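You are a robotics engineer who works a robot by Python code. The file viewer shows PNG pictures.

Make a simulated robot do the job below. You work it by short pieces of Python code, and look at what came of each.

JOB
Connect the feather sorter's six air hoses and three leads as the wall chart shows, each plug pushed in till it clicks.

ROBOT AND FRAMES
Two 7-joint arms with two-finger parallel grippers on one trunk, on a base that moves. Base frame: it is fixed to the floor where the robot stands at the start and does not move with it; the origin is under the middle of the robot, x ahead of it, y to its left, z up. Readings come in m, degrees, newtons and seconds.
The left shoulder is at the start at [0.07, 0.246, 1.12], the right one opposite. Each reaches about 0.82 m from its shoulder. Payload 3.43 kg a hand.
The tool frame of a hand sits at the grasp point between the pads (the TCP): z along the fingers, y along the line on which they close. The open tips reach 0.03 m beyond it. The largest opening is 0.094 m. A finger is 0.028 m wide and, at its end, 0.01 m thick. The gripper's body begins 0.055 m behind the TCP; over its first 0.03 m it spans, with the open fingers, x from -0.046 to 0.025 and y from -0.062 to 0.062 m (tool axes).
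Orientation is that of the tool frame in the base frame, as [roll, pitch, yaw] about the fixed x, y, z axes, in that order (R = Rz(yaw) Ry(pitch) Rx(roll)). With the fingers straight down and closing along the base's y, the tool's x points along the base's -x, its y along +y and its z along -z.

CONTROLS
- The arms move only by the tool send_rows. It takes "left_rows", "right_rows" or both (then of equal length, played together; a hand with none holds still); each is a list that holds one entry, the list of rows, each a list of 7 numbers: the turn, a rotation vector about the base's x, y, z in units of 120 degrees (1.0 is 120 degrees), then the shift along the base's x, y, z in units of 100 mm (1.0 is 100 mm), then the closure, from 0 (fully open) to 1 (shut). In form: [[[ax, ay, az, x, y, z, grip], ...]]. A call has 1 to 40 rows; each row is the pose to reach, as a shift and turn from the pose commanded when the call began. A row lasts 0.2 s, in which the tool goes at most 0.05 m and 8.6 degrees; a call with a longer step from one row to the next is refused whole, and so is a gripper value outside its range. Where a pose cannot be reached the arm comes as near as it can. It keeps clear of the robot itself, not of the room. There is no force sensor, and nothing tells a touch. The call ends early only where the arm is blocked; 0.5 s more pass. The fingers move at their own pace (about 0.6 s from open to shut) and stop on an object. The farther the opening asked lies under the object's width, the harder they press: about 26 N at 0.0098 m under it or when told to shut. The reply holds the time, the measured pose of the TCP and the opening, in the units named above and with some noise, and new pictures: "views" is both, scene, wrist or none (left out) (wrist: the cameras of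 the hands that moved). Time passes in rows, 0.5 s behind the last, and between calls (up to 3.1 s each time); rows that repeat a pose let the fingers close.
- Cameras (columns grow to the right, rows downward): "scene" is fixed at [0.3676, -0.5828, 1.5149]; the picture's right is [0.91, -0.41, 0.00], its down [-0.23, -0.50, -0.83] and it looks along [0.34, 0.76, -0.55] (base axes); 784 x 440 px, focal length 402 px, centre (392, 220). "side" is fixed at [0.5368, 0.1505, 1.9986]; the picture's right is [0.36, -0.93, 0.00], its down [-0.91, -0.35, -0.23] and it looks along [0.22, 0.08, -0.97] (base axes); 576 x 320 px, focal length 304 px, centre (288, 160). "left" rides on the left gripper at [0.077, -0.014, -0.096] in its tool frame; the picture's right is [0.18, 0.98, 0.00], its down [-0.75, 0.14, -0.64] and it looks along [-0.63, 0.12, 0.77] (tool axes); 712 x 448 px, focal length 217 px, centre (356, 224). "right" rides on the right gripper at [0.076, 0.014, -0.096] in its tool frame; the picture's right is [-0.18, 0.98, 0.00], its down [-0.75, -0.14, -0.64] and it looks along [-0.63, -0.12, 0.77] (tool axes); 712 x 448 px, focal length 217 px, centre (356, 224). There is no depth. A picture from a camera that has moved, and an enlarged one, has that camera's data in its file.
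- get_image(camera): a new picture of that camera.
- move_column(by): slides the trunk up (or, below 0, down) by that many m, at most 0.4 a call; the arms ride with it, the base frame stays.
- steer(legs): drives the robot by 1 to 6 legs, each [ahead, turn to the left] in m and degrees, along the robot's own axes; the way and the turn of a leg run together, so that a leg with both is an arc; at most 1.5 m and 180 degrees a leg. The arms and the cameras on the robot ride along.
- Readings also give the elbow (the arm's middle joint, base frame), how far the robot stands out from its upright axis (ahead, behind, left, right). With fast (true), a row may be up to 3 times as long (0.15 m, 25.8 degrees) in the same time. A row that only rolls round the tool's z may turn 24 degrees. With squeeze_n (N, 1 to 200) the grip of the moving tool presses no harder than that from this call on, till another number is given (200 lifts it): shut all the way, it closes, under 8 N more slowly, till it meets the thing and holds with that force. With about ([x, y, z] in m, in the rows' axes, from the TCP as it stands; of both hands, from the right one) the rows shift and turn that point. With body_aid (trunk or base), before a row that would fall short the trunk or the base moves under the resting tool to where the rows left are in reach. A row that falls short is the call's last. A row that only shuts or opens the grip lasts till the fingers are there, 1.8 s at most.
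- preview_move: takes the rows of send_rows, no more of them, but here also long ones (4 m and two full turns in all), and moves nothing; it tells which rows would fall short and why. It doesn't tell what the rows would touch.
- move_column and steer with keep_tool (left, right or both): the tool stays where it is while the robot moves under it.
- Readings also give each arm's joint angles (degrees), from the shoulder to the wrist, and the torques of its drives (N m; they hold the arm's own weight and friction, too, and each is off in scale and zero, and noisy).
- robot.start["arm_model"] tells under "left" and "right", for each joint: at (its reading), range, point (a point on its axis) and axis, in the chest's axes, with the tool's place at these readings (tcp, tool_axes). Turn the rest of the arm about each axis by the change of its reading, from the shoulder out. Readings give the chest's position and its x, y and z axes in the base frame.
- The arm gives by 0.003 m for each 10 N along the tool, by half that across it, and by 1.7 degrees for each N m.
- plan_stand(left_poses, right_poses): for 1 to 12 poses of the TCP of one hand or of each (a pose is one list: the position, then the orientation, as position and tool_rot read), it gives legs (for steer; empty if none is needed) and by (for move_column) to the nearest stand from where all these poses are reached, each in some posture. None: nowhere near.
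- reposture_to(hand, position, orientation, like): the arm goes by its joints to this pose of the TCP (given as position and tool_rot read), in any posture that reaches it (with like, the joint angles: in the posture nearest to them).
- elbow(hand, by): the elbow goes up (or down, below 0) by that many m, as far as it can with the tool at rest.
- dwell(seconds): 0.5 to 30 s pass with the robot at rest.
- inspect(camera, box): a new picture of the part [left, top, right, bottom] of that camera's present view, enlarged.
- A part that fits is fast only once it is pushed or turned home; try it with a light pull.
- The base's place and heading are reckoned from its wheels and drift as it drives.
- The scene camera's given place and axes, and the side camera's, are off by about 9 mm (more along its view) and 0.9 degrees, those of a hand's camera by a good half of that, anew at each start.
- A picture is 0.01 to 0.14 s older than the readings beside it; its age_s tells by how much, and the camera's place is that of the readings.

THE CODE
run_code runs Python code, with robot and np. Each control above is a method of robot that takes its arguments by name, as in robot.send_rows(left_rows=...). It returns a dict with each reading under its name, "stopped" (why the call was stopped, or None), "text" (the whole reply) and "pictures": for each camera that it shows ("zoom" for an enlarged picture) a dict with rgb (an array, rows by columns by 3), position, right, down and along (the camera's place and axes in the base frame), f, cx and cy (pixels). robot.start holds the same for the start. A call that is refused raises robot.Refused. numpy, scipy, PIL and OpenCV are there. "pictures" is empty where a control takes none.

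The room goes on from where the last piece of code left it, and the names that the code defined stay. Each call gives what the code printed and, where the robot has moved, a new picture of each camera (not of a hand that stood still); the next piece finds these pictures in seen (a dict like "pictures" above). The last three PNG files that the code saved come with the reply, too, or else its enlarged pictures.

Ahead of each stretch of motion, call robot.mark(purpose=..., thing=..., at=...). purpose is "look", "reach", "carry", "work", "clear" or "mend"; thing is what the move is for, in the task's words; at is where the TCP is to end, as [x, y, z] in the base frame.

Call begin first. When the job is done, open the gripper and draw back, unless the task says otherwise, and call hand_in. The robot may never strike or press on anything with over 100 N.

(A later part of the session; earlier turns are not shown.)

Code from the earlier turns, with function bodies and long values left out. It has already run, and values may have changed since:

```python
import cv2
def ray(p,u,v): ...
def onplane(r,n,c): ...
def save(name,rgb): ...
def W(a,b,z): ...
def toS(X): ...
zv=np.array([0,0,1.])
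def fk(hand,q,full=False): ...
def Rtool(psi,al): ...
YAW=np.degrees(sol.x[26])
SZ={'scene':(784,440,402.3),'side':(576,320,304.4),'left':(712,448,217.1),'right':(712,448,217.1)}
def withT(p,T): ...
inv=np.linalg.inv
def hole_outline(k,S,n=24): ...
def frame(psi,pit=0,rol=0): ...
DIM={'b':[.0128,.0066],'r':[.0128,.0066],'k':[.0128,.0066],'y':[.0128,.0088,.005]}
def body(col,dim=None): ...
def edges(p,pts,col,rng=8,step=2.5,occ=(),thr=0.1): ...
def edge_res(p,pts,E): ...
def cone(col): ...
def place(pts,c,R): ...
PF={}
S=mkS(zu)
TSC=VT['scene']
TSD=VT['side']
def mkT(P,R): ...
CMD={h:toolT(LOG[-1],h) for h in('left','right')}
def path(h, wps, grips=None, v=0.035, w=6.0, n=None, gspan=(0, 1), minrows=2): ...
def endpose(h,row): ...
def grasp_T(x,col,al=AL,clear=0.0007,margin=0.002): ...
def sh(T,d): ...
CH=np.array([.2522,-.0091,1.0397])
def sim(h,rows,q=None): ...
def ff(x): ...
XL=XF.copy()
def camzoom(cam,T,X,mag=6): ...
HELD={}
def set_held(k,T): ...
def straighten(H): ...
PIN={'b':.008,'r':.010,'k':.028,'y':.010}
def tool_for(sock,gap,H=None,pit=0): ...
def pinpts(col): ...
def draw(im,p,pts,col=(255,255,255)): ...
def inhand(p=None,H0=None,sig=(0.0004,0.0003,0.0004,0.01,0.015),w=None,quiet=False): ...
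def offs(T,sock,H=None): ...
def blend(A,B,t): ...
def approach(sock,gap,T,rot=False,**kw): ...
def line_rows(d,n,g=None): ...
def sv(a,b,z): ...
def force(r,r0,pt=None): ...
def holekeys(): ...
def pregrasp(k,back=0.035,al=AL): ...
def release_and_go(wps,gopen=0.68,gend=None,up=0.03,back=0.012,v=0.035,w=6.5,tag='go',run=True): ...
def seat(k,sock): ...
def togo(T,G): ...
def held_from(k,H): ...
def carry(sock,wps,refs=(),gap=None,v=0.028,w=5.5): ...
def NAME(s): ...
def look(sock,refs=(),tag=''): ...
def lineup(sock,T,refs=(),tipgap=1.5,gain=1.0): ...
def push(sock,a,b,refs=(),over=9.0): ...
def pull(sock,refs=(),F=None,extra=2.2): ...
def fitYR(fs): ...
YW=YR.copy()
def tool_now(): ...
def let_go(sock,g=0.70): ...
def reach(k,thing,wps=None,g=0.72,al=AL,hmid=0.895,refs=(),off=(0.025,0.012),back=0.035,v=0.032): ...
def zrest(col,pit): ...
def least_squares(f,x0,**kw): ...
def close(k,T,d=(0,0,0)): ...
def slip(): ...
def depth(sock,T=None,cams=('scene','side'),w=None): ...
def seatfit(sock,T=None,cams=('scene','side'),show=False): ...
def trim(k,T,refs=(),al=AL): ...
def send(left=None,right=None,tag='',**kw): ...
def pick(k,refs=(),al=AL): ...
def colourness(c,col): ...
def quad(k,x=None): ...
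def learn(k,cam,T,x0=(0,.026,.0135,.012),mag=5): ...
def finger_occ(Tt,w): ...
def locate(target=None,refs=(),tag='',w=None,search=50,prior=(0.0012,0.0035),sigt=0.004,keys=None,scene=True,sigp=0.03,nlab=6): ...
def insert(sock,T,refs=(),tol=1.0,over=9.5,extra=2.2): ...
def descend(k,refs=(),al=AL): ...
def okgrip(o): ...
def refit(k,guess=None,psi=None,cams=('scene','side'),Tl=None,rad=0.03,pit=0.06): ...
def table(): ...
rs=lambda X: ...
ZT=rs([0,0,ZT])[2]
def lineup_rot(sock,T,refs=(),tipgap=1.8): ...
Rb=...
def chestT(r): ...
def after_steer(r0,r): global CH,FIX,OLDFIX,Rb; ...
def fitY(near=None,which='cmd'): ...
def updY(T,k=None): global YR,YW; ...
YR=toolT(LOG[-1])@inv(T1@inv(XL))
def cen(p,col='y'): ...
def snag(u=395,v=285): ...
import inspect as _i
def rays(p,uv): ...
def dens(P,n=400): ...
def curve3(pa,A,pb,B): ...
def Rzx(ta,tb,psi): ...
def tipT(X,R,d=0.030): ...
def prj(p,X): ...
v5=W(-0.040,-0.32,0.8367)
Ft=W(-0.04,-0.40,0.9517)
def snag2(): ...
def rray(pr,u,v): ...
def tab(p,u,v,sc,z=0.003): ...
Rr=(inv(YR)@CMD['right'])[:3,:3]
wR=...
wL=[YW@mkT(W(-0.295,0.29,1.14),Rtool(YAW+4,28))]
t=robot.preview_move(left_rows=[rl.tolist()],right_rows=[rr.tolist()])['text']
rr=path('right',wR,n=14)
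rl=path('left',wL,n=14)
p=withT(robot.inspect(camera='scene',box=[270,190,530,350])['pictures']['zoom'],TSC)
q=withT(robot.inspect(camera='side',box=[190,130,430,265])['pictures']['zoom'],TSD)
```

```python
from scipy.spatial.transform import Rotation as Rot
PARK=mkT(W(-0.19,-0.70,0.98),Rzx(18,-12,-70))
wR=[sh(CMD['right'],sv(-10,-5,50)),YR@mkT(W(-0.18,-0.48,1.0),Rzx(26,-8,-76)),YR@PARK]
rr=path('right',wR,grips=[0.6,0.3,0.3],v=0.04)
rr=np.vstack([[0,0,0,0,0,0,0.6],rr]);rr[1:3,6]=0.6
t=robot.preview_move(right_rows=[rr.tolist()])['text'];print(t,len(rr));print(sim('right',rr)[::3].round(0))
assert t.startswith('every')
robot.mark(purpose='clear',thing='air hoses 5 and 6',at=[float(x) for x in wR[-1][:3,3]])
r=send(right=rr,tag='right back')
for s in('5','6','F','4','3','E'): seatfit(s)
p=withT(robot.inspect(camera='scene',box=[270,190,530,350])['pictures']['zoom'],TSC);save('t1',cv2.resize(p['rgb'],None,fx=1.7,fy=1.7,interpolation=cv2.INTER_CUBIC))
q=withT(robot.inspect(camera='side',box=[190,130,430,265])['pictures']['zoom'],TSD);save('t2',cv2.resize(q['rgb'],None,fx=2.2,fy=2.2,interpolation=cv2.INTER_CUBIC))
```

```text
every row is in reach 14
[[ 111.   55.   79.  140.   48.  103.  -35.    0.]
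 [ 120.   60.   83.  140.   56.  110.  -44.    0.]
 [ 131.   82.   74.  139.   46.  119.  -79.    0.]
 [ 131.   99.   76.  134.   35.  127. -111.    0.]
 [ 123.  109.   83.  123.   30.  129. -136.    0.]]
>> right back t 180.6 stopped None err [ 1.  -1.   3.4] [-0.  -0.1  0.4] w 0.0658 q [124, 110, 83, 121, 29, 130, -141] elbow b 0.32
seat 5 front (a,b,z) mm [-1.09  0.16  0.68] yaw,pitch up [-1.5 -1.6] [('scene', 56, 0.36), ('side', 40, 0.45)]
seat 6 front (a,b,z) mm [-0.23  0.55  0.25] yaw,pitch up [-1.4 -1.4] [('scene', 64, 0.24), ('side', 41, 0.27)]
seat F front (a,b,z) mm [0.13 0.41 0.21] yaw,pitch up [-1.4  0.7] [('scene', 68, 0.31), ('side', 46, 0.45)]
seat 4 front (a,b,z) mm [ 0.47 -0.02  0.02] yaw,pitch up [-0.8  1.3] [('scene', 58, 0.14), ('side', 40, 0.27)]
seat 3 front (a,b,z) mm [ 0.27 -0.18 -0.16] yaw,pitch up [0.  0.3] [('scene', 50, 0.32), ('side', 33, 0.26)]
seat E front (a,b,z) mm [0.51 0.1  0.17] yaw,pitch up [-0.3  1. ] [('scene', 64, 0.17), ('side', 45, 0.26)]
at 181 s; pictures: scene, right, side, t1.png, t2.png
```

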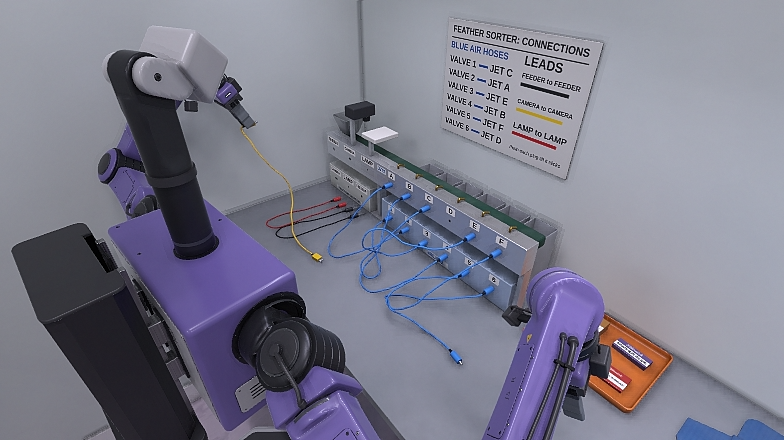

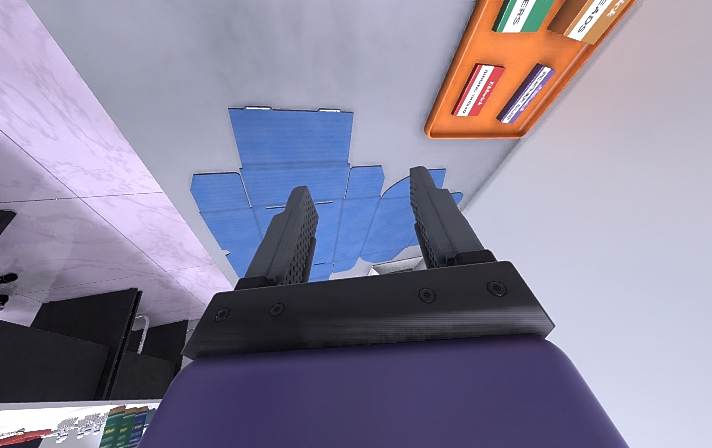

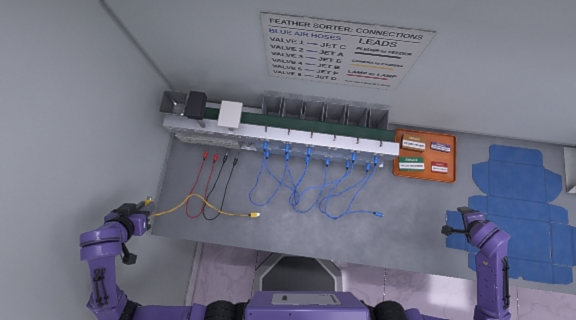

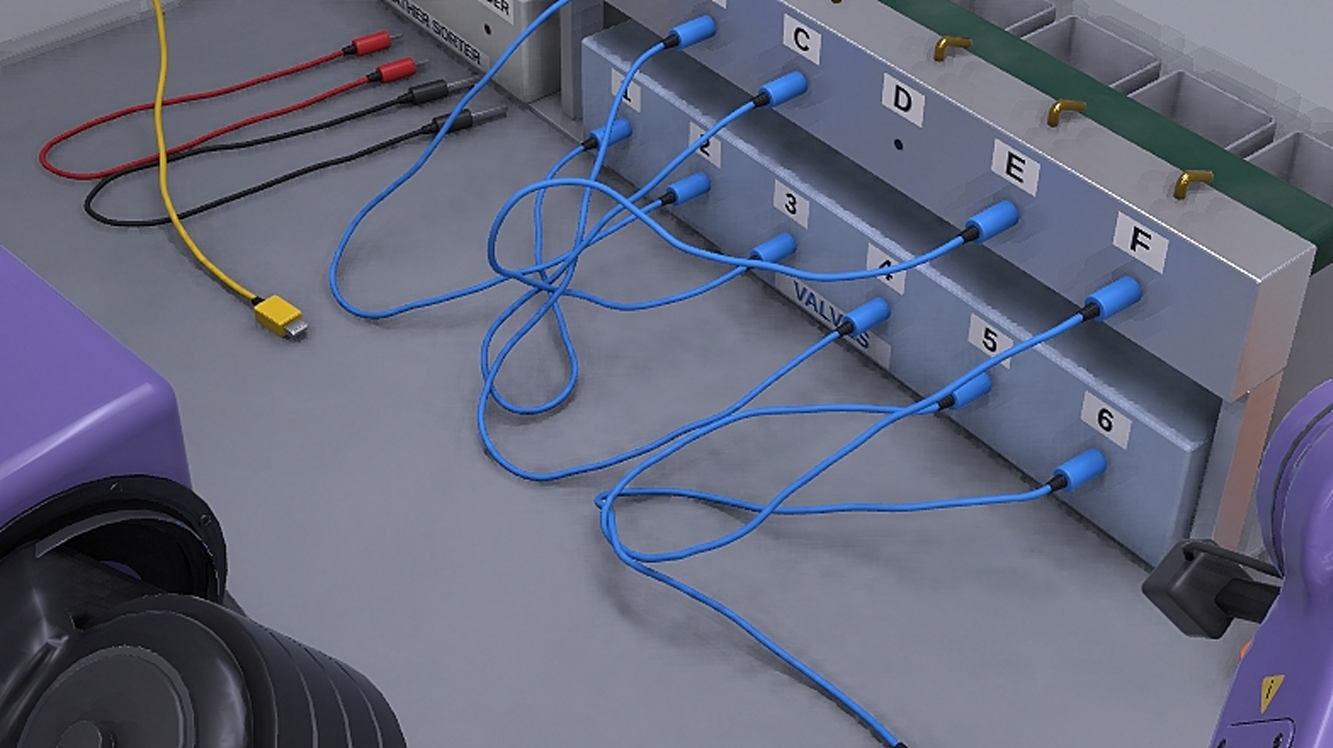

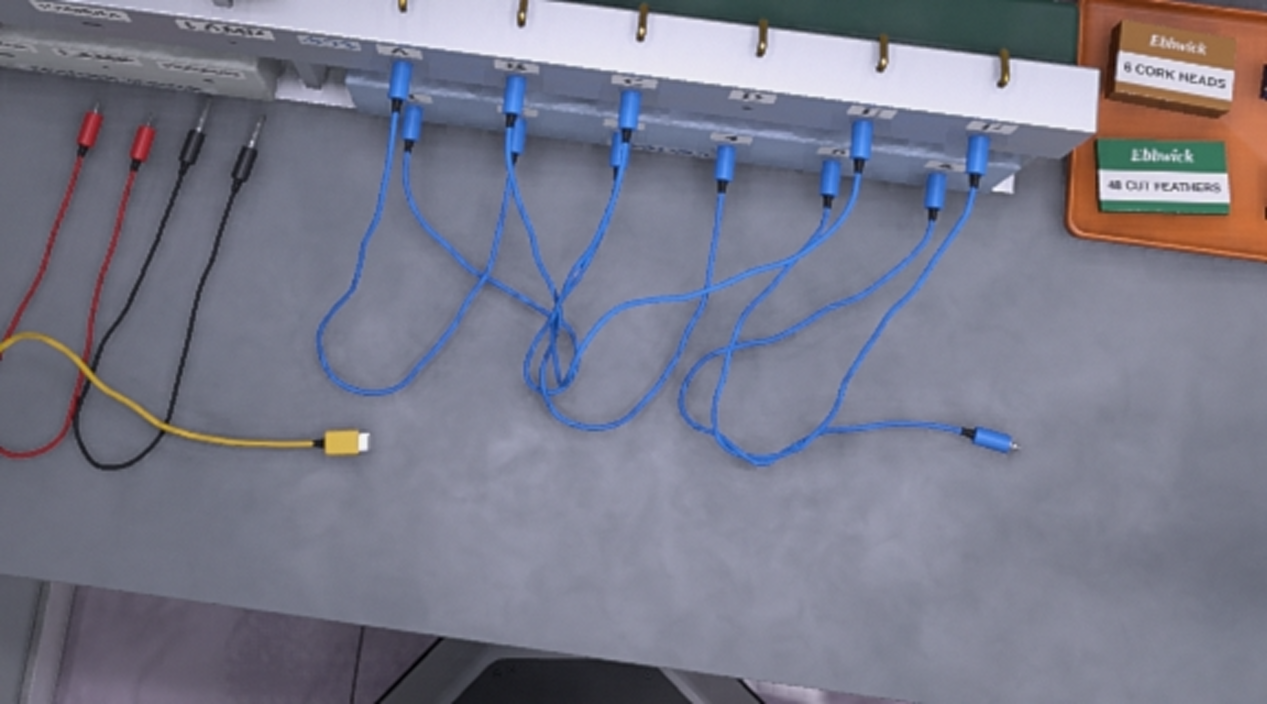

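```python
d=slip()
Tg=tool_for('lC',0.05);print(toS(Tg[:3,3]))
wps=[mkT(W(-0.255,0.305,1.0),blend(inv(YW)@CMD['left'],Tg,0.5)[:3,:3]),sh(tool_for('lC',0.11),zv*0.025)]
rows=path('left',[YW@T for T in wps]+[YW@tool_for('lC',0.0275),YW@tool_for('lC',0.0135)],v=0.034,w=5.5)
Q=sim('left',rows);print(Q[::3].round(0))
for q_ in Q[::3]:
    P_,R_,pts,axs=fk('left',q_[:7],True);print([toS(Rb@x+CH).round(2).tolist() for x in (pts[3],pts[5],P_)])
print(robot.preview_move(left_rows=[rows.tolist()])['text'])
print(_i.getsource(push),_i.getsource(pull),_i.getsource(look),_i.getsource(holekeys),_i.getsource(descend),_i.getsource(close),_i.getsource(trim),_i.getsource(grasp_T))
```

```text
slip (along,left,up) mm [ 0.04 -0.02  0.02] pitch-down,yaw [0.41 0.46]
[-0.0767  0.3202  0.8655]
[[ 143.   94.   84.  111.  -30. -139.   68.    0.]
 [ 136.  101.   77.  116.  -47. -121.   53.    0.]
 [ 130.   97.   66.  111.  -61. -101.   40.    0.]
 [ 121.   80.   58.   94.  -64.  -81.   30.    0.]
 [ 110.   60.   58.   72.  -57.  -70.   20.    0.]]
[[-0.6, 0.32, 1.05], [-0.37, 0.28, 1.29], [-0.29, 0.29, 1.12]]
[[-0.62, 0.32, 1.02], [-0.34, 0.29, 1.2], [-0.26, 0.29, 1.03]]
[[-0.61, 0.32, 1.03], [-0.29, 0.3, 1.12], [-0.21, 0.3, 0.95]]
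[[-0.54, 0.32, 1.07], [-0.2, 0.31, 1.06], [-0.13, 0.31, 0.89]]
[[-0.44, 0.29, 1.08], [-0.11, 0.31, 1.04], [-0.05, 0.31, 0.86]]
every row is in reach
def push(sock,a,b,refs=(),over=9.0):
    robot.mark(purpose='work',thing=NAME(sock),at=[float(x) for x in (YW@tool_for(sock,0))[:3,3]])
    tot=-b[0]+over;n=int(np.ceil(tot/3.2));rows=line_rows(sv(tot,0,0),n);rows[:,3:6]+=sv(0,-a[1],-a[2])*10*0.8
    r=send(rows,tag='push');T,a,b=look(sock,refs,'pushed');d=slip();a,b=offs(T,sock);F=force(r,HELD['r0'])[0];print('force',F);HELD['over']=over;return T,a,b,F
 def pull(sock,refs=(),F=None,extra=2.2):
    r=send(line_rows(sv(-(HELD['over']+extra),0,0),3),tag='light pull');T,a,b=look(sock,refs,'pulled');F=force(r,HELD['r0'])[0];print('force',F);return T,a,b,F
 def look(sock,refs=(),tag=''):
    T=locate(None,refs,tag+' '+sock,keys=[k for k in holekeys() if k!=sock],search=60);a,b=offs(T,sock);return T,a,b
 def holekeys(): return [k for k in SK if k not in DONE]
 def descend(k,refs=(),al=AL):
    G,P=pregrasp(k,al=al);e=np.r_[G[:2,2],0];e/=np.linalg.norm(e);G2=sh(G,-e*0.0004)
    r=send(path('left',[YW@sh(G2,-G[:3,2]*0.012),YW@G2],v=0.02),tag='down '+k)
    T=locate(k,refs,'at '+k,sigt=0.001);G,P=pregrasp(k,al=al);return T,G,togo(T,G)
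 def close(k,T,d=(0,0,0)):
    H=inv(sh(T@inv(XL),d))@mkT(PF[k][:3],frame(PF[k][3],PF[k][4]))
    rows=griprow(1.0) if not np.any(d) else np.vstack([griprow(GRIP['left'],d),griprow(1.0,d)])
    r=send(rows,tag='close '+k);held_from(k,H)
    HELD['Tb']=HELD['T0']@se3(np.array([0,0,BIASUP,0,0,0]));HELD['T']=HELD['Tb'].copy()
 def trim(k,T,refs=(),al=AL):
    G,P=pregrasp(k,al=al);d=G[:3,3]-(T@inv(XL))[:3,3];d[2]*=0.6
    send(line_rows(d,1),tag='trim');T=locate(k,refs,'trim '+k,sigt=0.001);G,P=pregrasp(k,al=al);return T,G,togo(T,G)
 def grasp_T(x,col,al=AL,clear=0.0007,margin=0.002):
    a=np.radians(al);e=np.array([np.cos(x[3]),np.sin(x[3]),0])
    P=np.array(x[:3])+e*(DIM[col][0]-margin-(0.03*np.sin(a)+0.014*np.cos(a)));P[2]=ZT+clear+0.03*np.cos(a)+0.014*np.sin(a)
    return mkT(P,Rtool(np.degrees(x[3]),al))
at 181 s; pictures: scene, side, inhand.png
```

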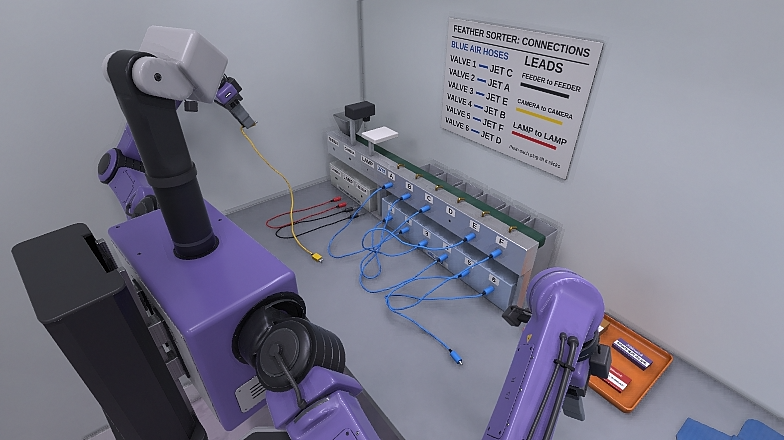

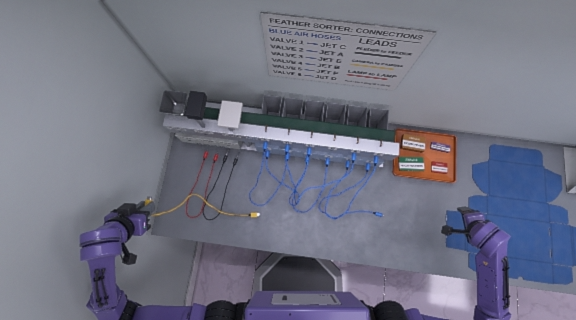

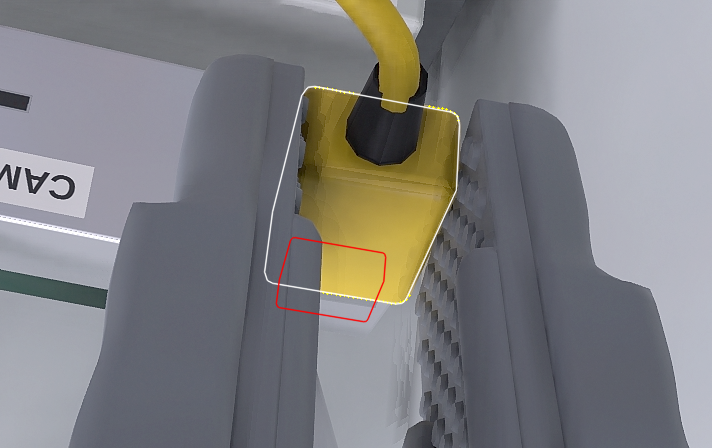

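```python
T=carry('lC',wps,refs=['R1','R2'],gap=PIN['y']+0.010,v=0.034)
pz=camzoom('left',T,S['lC']+sv(0,-30,10),2.5);im=pz['rgb'].copy()
for k in('lC','lL','lF'): draw(im,pz,hole_outline(k,S),(255,0,0))
save('t3',cv2.resize(im,None,fx=2,fy=2,interpolation=cv2.INTER_CUBIC))
ps=camzoom('scene',TSC,S['lC']+sv(-20,-20,0),6);save('t1',cv2.resize(ps['rgb'],None,fx=1.5,fy=1.5,interpolation=cv2.INTER_CUBIC))
```

```text
every row is in reach
>> to lC t 184.1 stopped None err [-1.4 -1.2 -0.5] [ 0.3 -0.2 -0.2] w 0.0167 q [115, 58, 51, 71, -53, -66, 18] elbow b 0.28
locate pre lC ['lL', 'lF'] labels {} {'R1': (102, 1.7), 'R2': (114, 1.9)} vs reading [ 0.3  0.  -0.8] sd [0.29 0.5  0.55]
slip (along,left,up) mm [-0.1   0.13 -0.03] pitch-down,yaw [0.42 0.73]
lC tip (a,b,z) [-12.23   0.69  -1.41] front [-22.73   0.67  -1.46] yaw 0.1 pitch up 0.28 roll -0.04
at 184 s; pictures: scene, left, side, inhand.png, t3.png, t1.png
```

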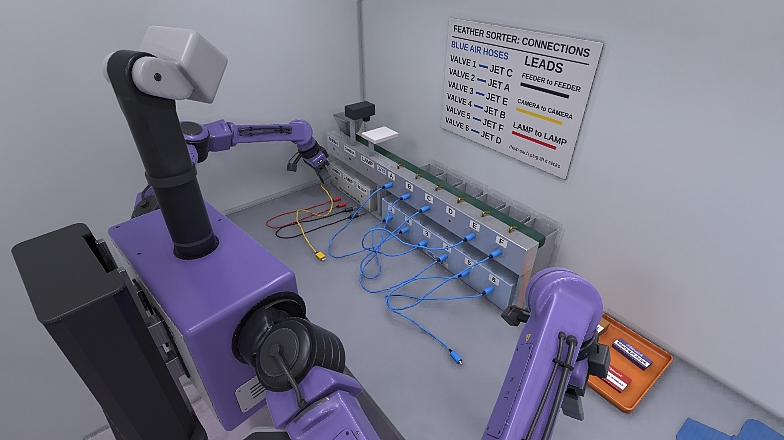

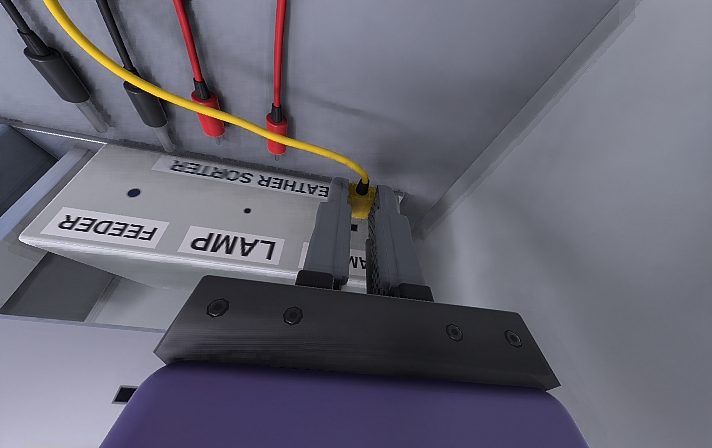

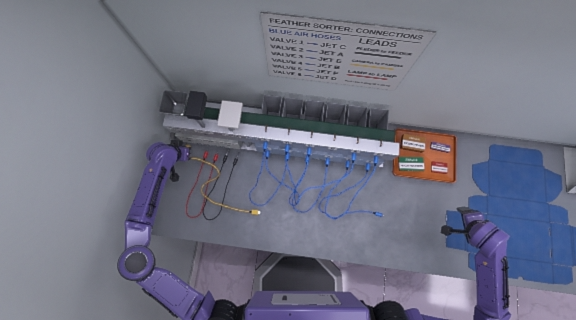

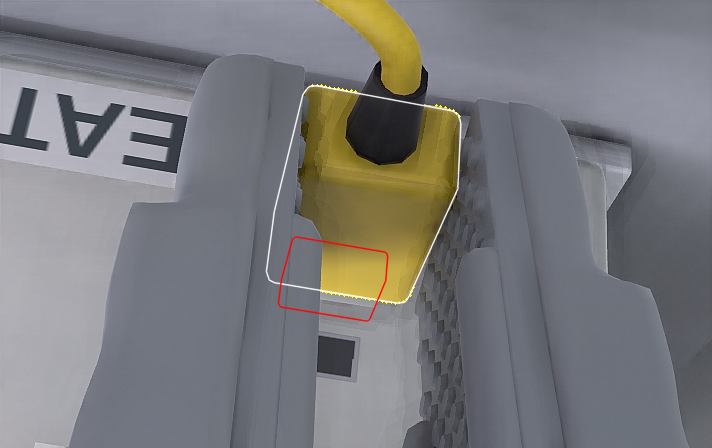

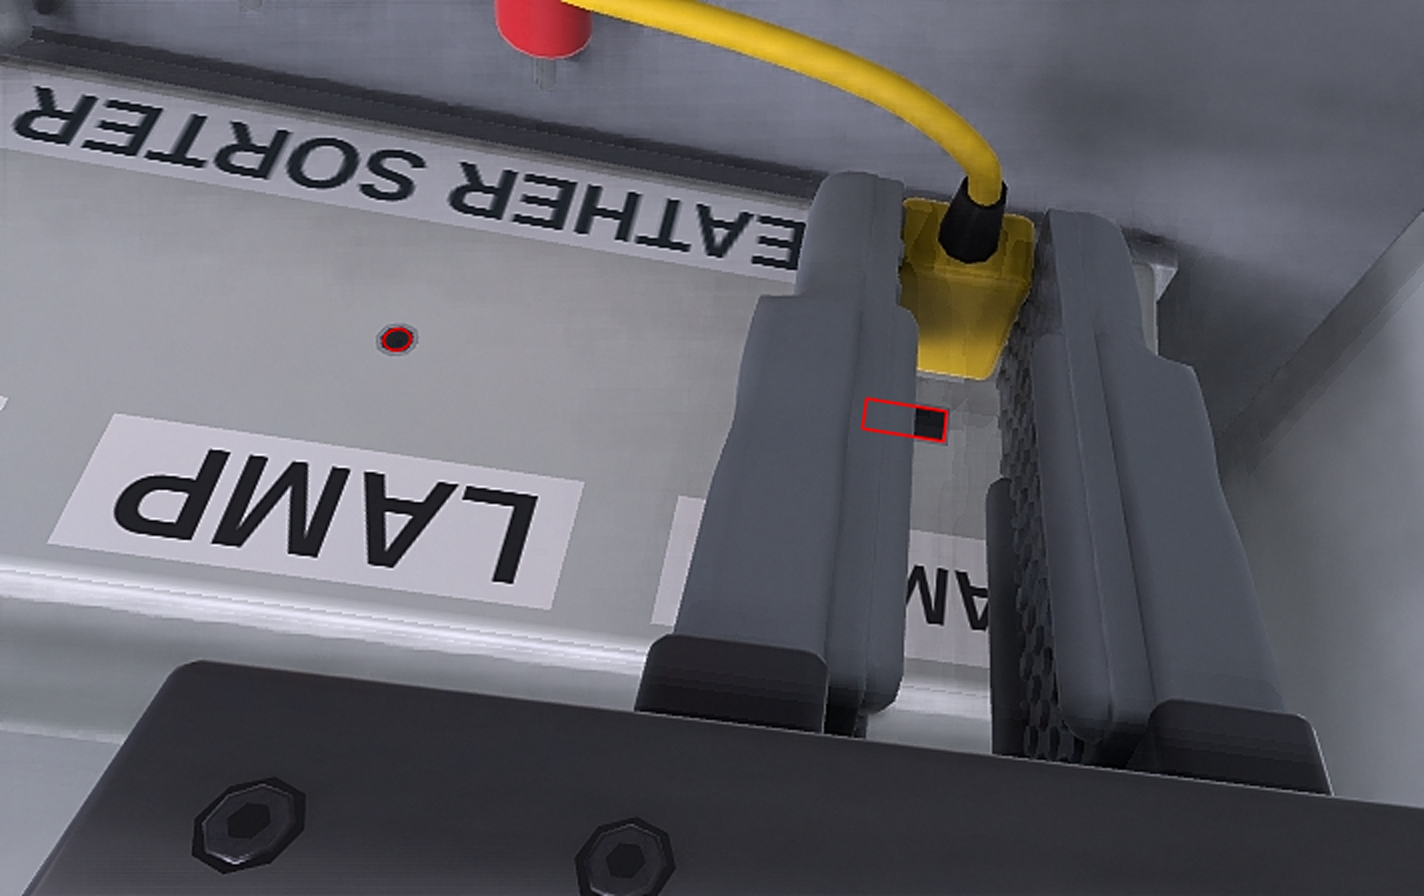

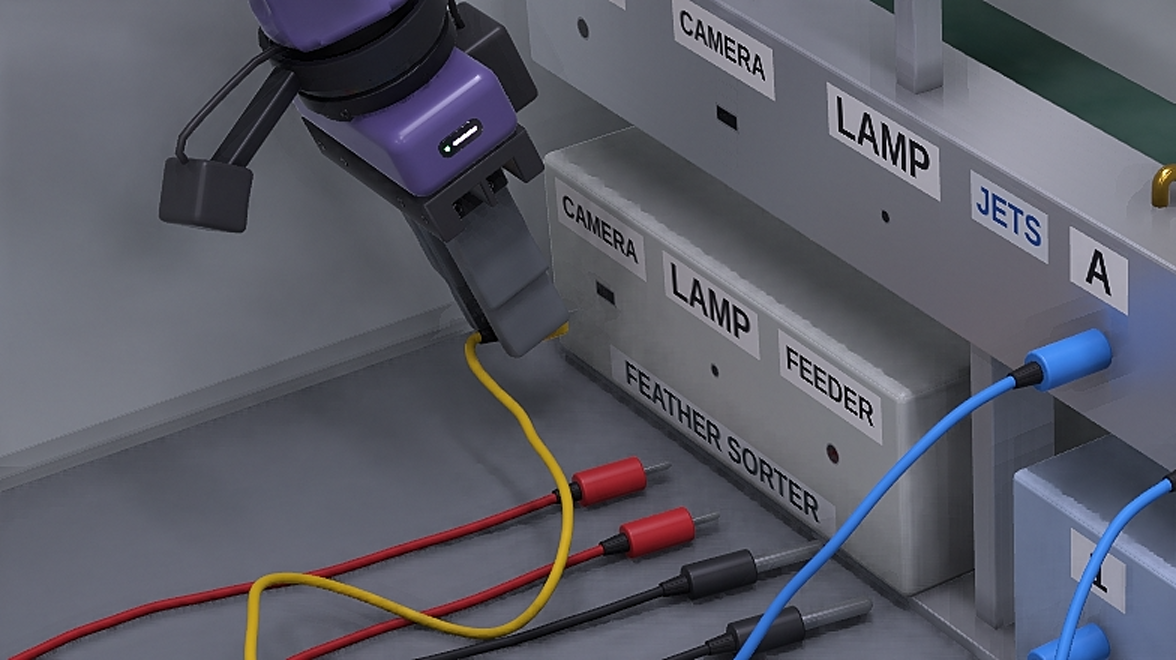

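```python
RF=['R1','R2']
T,a,b=lineup('lC',T,RF,tipgap=2.5,gain=1.0)
def sceneview(sock,T,name='t1',mag=12):
    w_,h_,f_=SZ['scene'];ps=camzoom('scene',TSC,S[sock]+sv(-14,0,0),mag);im=ps['rgb'].copy();Pw=T@inv(XL)@HELD['T'];col=HELD['col']
    draw(im,ps,place(body(col),Pw[:3,3],Pw[:3,:3]));draw(im,ps,place(pinpts(col),Pw[:3,3],Pw[:3,:3]),(255,0,0));draw(im,ps,hole_outline(sock,S),(0,255,0))
    save(name,np.vstack([cv2.resize(x[90:350,160:620],None,fx=2,fy=2,interpolation=cv2.INTER_CUBIC) for x in (ps['rgb'],im)]))
sceneview('lC',T)
pz=camzoom('left',T,S['lC']+sv(-5,0,0),8);im=pz['rgb'].copy();Pw=T@inv(XL)@HELD['T']
draw(im,pz,hole_outline('lC',S),(0,255,0));draw(im,pz,place(pinpts('y'),Pw[:3,3],Pw[:3,:3]),(255,0,0));save('t3',np.hstack([pz['rgb'],im]))
```

```text
lC tip (a,b,z) [-12.23   0.69  -1.41] front [-22.73   0.67  -1.46] yaw 0.1 pitch up 0.28 roll -0.04
>> line up t 184.8 stopped None err [-0.8 -0.1  1.2] [ 0.1 -0.2 -0.3] w 0.0167 q [114, 55, 51, 68, -51, -67, 16] elbow b 0.27
locate line lC ['uC', 'lL', 'lF'] labels {} {'R1': (105, 2.0), 'R2': (115, 2.6)} vs reading [ 0.  -0.8 -0.5] sd [0.24 0.63 0.21]
lC tip (a,b,z) [-1.83 -0.03  1.14] front [-12.33  -0.05   1.15] yaw 0.08 pitch up -0.09 roll -0.19
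at 185 s; pictures: scene, left, side, t1.png, t3.png
```

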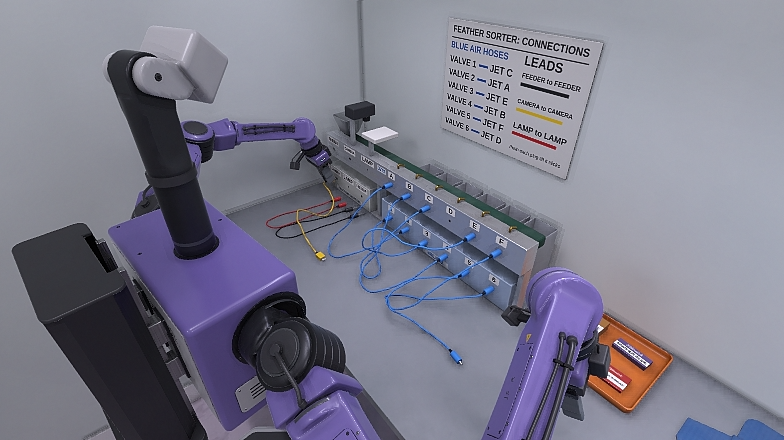

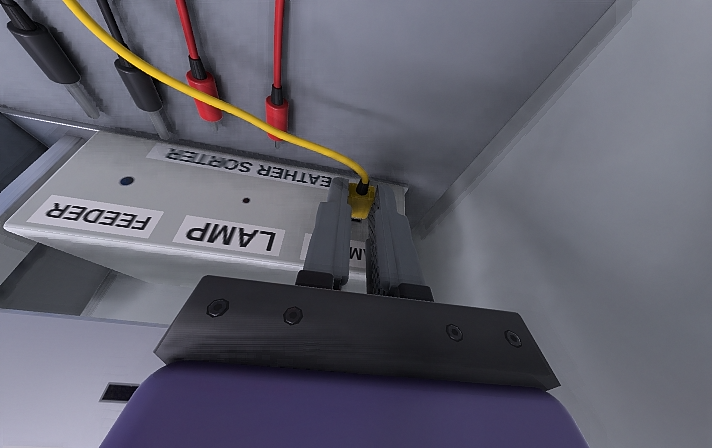

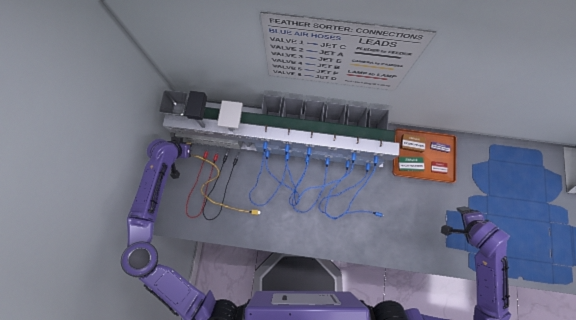

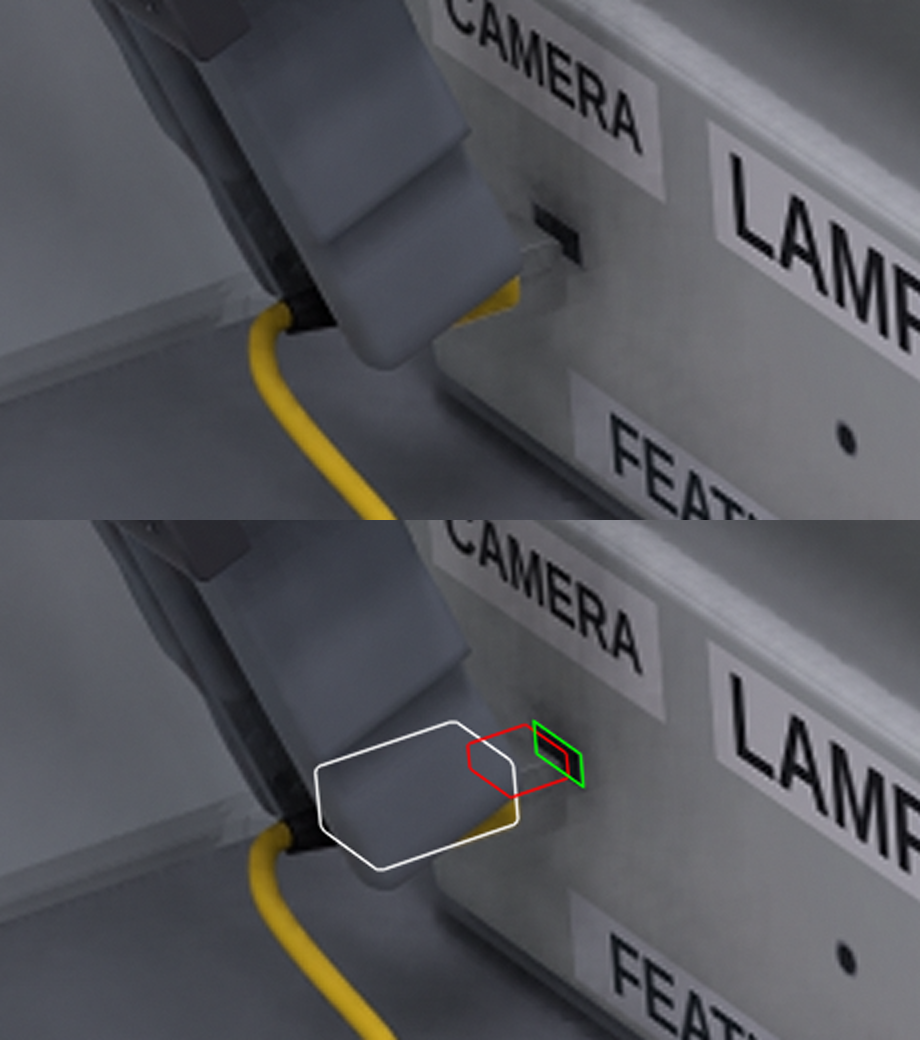

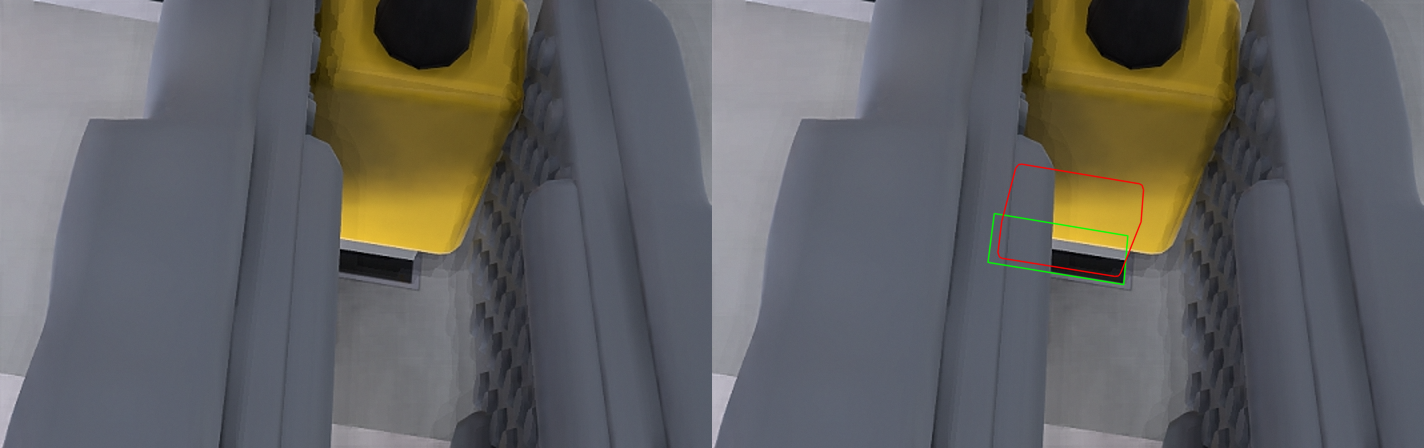

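```python
T,ok=insert('lC',T,RF,tol=1.2,over=9.5,extra=2.2);print(ok);sceneview('lC',T)
```

```text
lC tip (a,b,z) [-1.83 -0.03  1.14] front [-12.33  -0.05   1.15] yaw 0.08 pitch up -0.09 roll -0.19
>> push t 186.5 stopped None err [-10.6  -3.8   1.8] [-0.3  1.  -0.5] w 0.0167 q [110, 50, 52, 60, -47, -69, 14] elbow b 0.26
locate pushed lC ['uC', 'lL', 'lF'] labels {} {'R1': (106, 2.1), 'R2': (113, 2.1)} vs reading [ 0.9  1.2 -0.2] sd [0.17 0.35 0.14]
lC tip (a,b,z) [10.16  0.08  0.2 ] front [-0.34  0.13  0.36] yaw -0.24 pitch up -0.9 roll -0.28
slip (along,left,up) mm [-0.01 -0.02 -0.03] pitch-down,yaw [0.29 0.65]
lC tip (a,b,z) [10.25 -0.1   0.25] front [-0.25 -0.04  0.39] yaw -0.32 pitch up -0.76 roll -0.28
force [20.2  3.4  2.3]
depth along the line of sight 0.31
>> light pull t 187.7 stopped None err [ 0.1 -1.   0.1] [ 0.3 -0.4 -0.3] w 0.0167 q [112, 53, 51, 64, -49, -66, 15] elbow b 0.27
locate pulled lC ['uC', 'lL', 'lF'] labels {} {'R1': (105, 2.4), 'R2': (110, 2.6)} vs reading [0.7 0.7 1. ] sd [0.19 0.35 0.16]
lC tip (a,b,z) [ 9.99 -0.02  0.59] front [-0.51 -0.02  0.49] yaw -0.0 pitch up 0.53 roll -0.05
force [-3.4 -0.6  0.3]
True
at 188 s; pictures: scene, left, side, inhand.png, t1.png
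```

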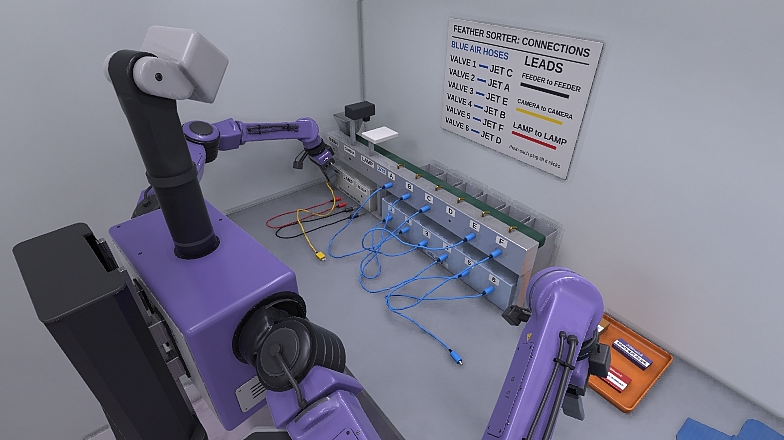

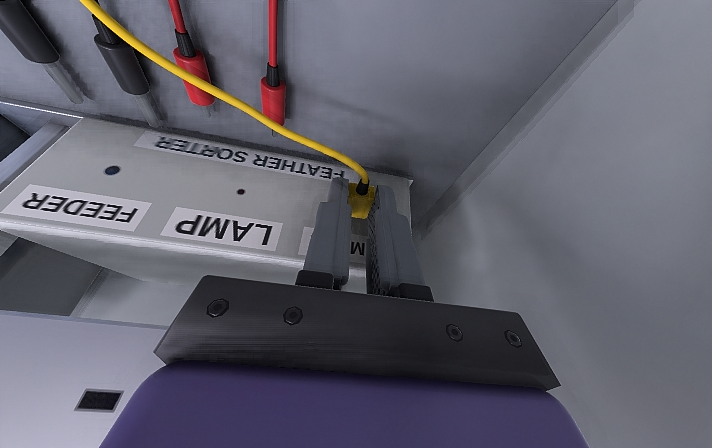

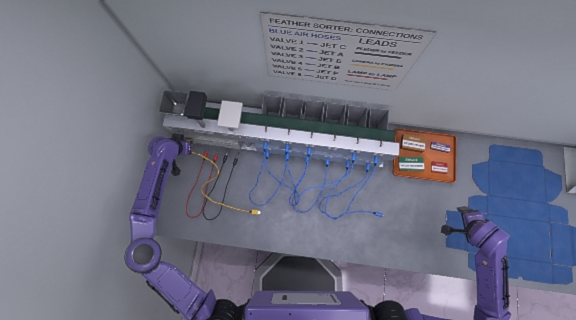

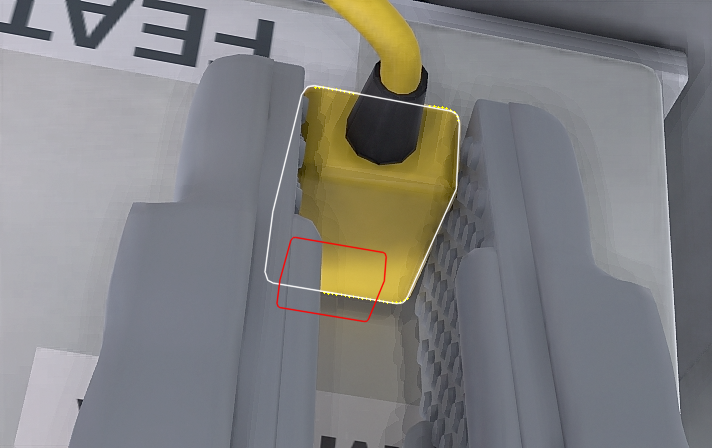

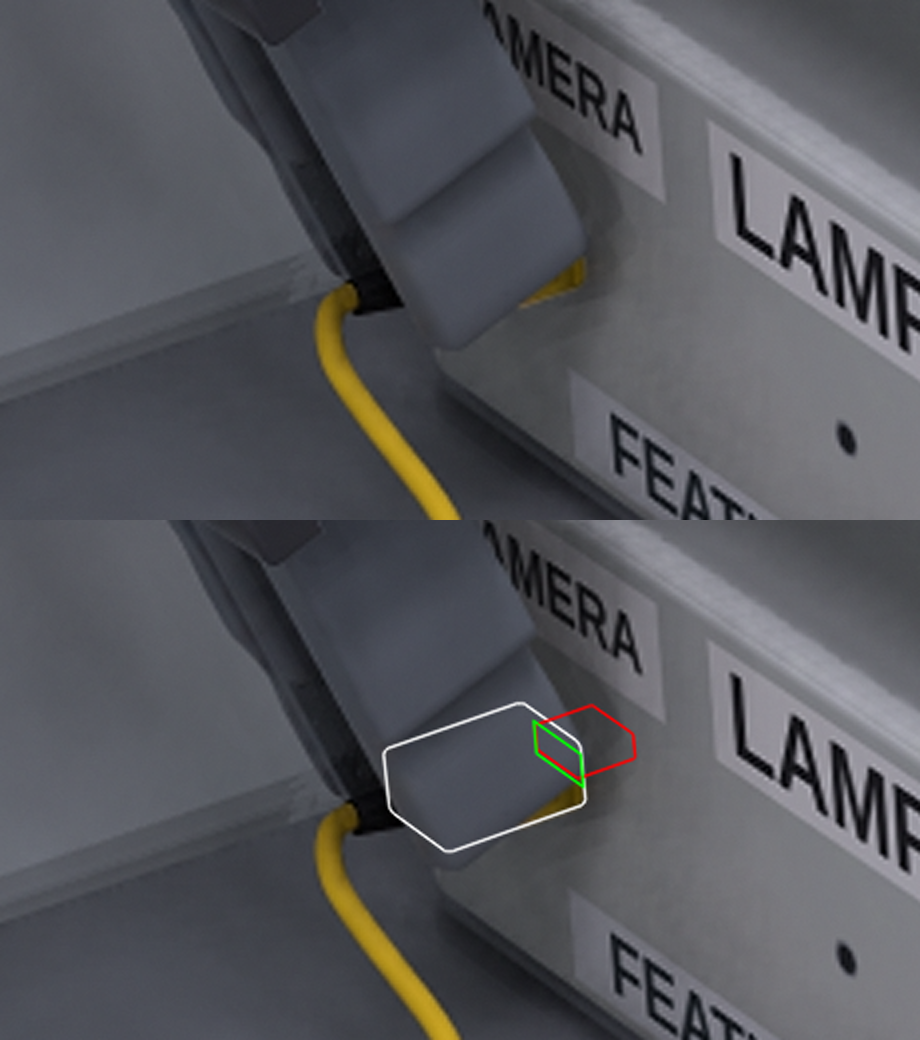

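```python
Tcur=T
ZL={};ZS={}
for k,c in dict(R1=PF['R1'][:3],R2=PF['R2'][:3],K1=W(-0.040,0.17,ZT+0.007),K2=W(-0.045,0.127,ZT+0.007)).items():
    ZL[k]=camzoom('left',T,c,3.5);ZS[k]=camzoom('scene',TSC,c,10)
save('t1',np.vstack([np.hstack([ZL['R1']['rgb'],ZL['R2']['rgb']]),np.hstack([ZL['K1']['rgb'],ZL['K2']['rgb']])]))
save('t2',np.vstack([np.hstack([ZS['R1']['rgb'],ZS['R2']['rgb']]),np.hstack([ZS['K1']['rgb'],ZS['K2']['rgb']])]))
```

```text
at 188 s; pictures: t1.png, t2.png
```

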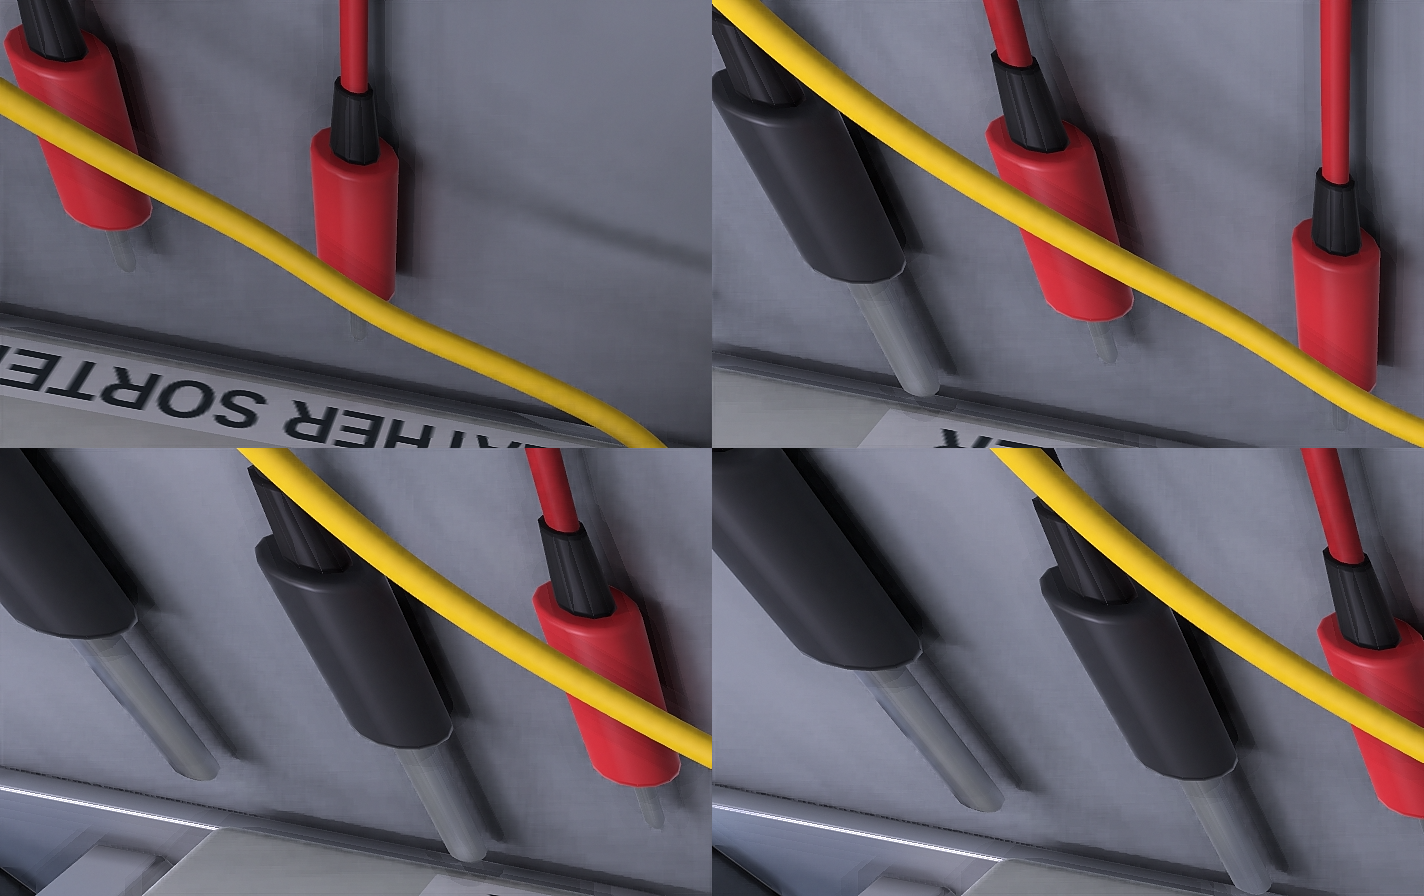

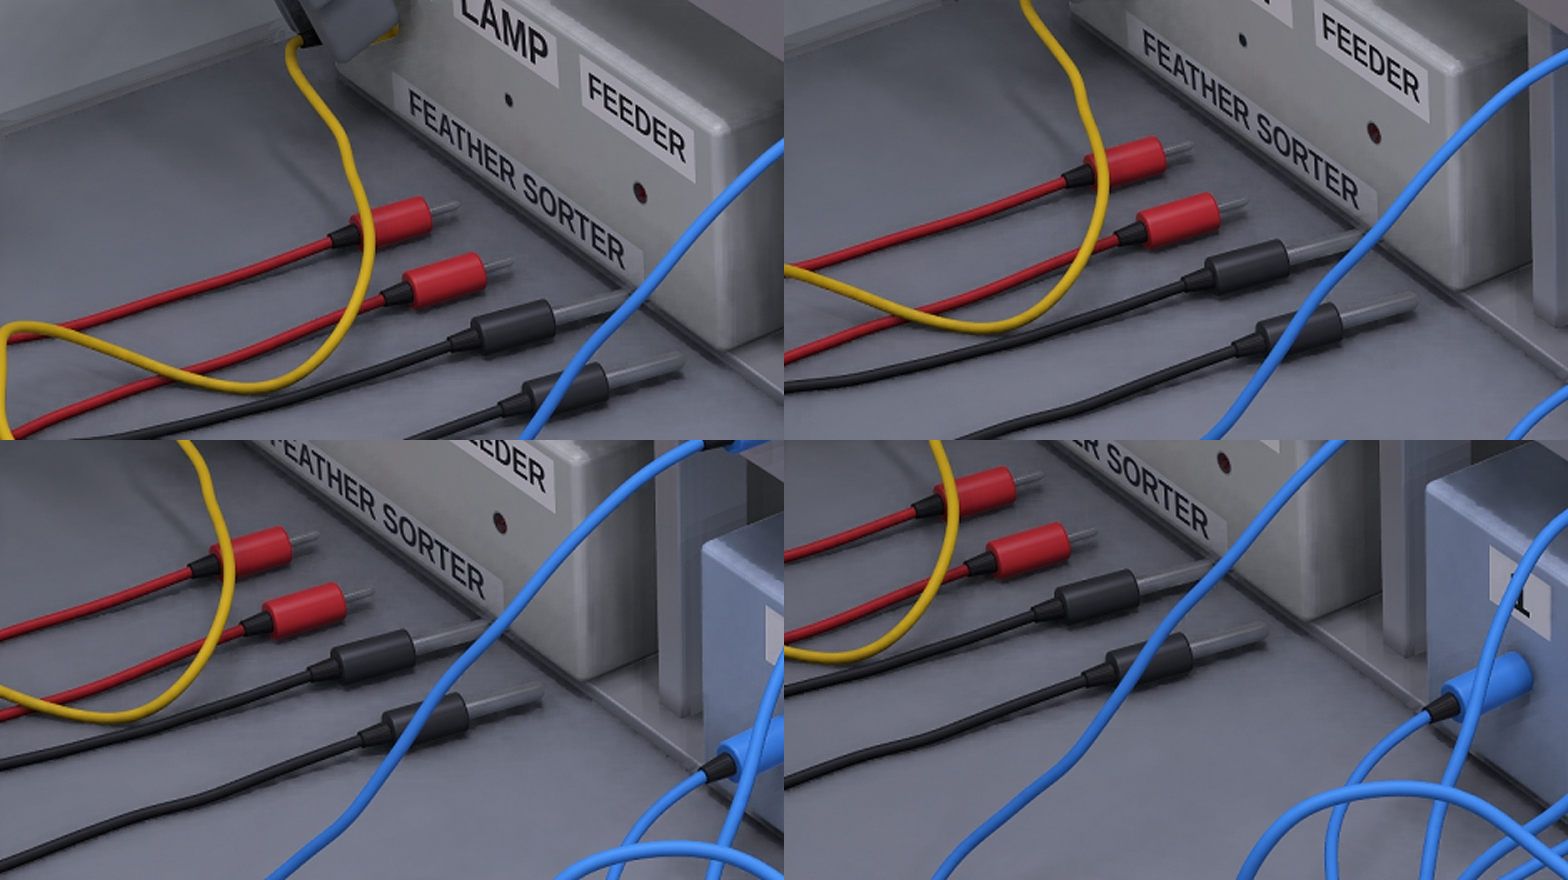

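```python
ZL['K2']=camzoom('left',T,W(-0.050,0.127,ZT+0.007),2.5)
ZD={k:camzoom('side',TSD,c,8) for k,c in dict(R1=PF['R1'][:3],R2=PF['R2'][:3],K1=W(-0.040,0.17,ZT+0.007),K2=W(-0.045,0.127,ZT+0.007)).items()}
PF['K1']=np.r_[W(-0.047,0.17,ZT+0.0066),np.radians(YAW-8),0];PF['K2']=np.r_[W(-0.052,0.127,ZT+0.0066),np.radians(YAW-8),0]
X={k:PF[k][[0,1,3,4]].copy() for k in('K1','K2')};dim=np.array(DIM['k'])
def mkk(x,dim): return np.r_[x[:2],ZT+dim[1]+(dim[0]-.0008)*abs(np.sin(x[3]))],frame(x[2],x[3])
z=np.r_[X['K1'],X['K2'],dim]
for rg in(20,12,8,5,3):
    Es={}
    for i,k in enumerate(X):
        c,R=mkk(z[4*i:4*i+4],z[8:])
        for nm,Z in(('l',ZL),('s',ZS),('d',ZD)): Es[k,nm]=(Z[k],edges(Z[k],place(body('k',z[8:]),c,R),'k',rg,occ=[place(cone('k'),c,R)]))
    def f(z):
        return np.concatenate([edge_res(p_,place(body('k',z[8:]),*mkk(z[4*(k=='K2'):][:4],z[8:])),E)/(2 if nm=='d' else 1) for (k,nm),(p_,E) in Es.items()]+[[z[3]/.01,z[7]/.01]])
    s=least_squares(f,z,x_scale=[1e-3,1e-3,.02,.02]*2+[1e-3]*2,loss='cauchy');z=s.x
print('dim',z[8:]*1000,{k:(len(E),round(float(np.median(np.abs(edge_res(p_,place(body('k',z[8:]),*mkk(z[4*(k[0]=='K2'):][:4],z[8:])),E)))),2)) for k,(p_,E) in Es.items()})
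ims=[]
for i,k in enumerate(X):
    c,R=mkk(z[4*i:4*i+4],z[8:]);print(k,toS(c),np.degrees(z[4*i+2])-YAW,np.degrees(z[4*i+3]));row=[]
    for Z in(ZL,ZS):
        im=(255*(Z[k]['rgb']/255.)**0.7).astype(np.uint8).copy();draw(im,Z[k],place(body('k',z[8:]),c,R));draw(im,Z[k],place(pinpts('k'),c,R),(255,0,0));row.append(im[:440,:712])
    ims.append(np.hstack(row))
save('t1',np.vstack(ims));ZK=z.copy()
ims=[]
for k in('R1','R2'):
    c,R=PF[k][:3],frame(PF[k][3],PF[k][4]);row=[]
    for Z in(ZL,ZS):
        im=(255*(Z[k]['rgb']/255.)**0.7).astype(np.uint8).copy();draw(im,Z[k],place(body('r'),c,R));draw(im,Z[k],place(pinpts('r'),c,R),(0,255,0));row.append(im[:440,:712])
    ims.append(np.hstack(row))
save('t2',np.vstack(ims))
# yellow cable: scene zoom R1 against the left zoom
ya=[(292,60),(310,95),(340,140),(355,190),(368,240),(360,290),(335,340),(290,378)]
pl=withT(robot.get_image(camera='left')['pictures']['left'],T);yb=[(362,178),(345,160),(300,141),(265,121),(200,85),(150,53),(110,25),(85,2)]
print(np.array([np.r_[toS(x[:3])*1000,x[3]*1000] for x in curve3(ZS['R1'],ya,pl,yb)]).round(0))
```

```text
dim [13.1447  6.7005] {('K1', 'l'): (105, 0.31), ('K1', 's'): (54, 0.39), ('K1', 'd'): (52, 0.38), ('K2', 'l'): (49, 0.14), ('K2', 's'): (43, 0.11), ('K2', 'd'): (52, 0.31)}
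K1 [-0.0443  0.1737  0.7937] -10.00847341782968 -1.4527669446643774e-07
K2 [-0.0523  0.1303  0.7938] -11.150089308390532 0.08819448184111346
[[ -45.  311.  837.    0.]
 [ -50.  290.  834.    0.]
 [ -53.  267.  827.    0.]
 [ -65.  237.  826.    0.]
 [ -75.  212.  821.    0.]
 [ -88.  199.  813.    6.]
 [-100.  196.  800.   23.]
 [-118.  197.  791.   43.]]
at 188 s; pictures: t1.png, t2.png
```

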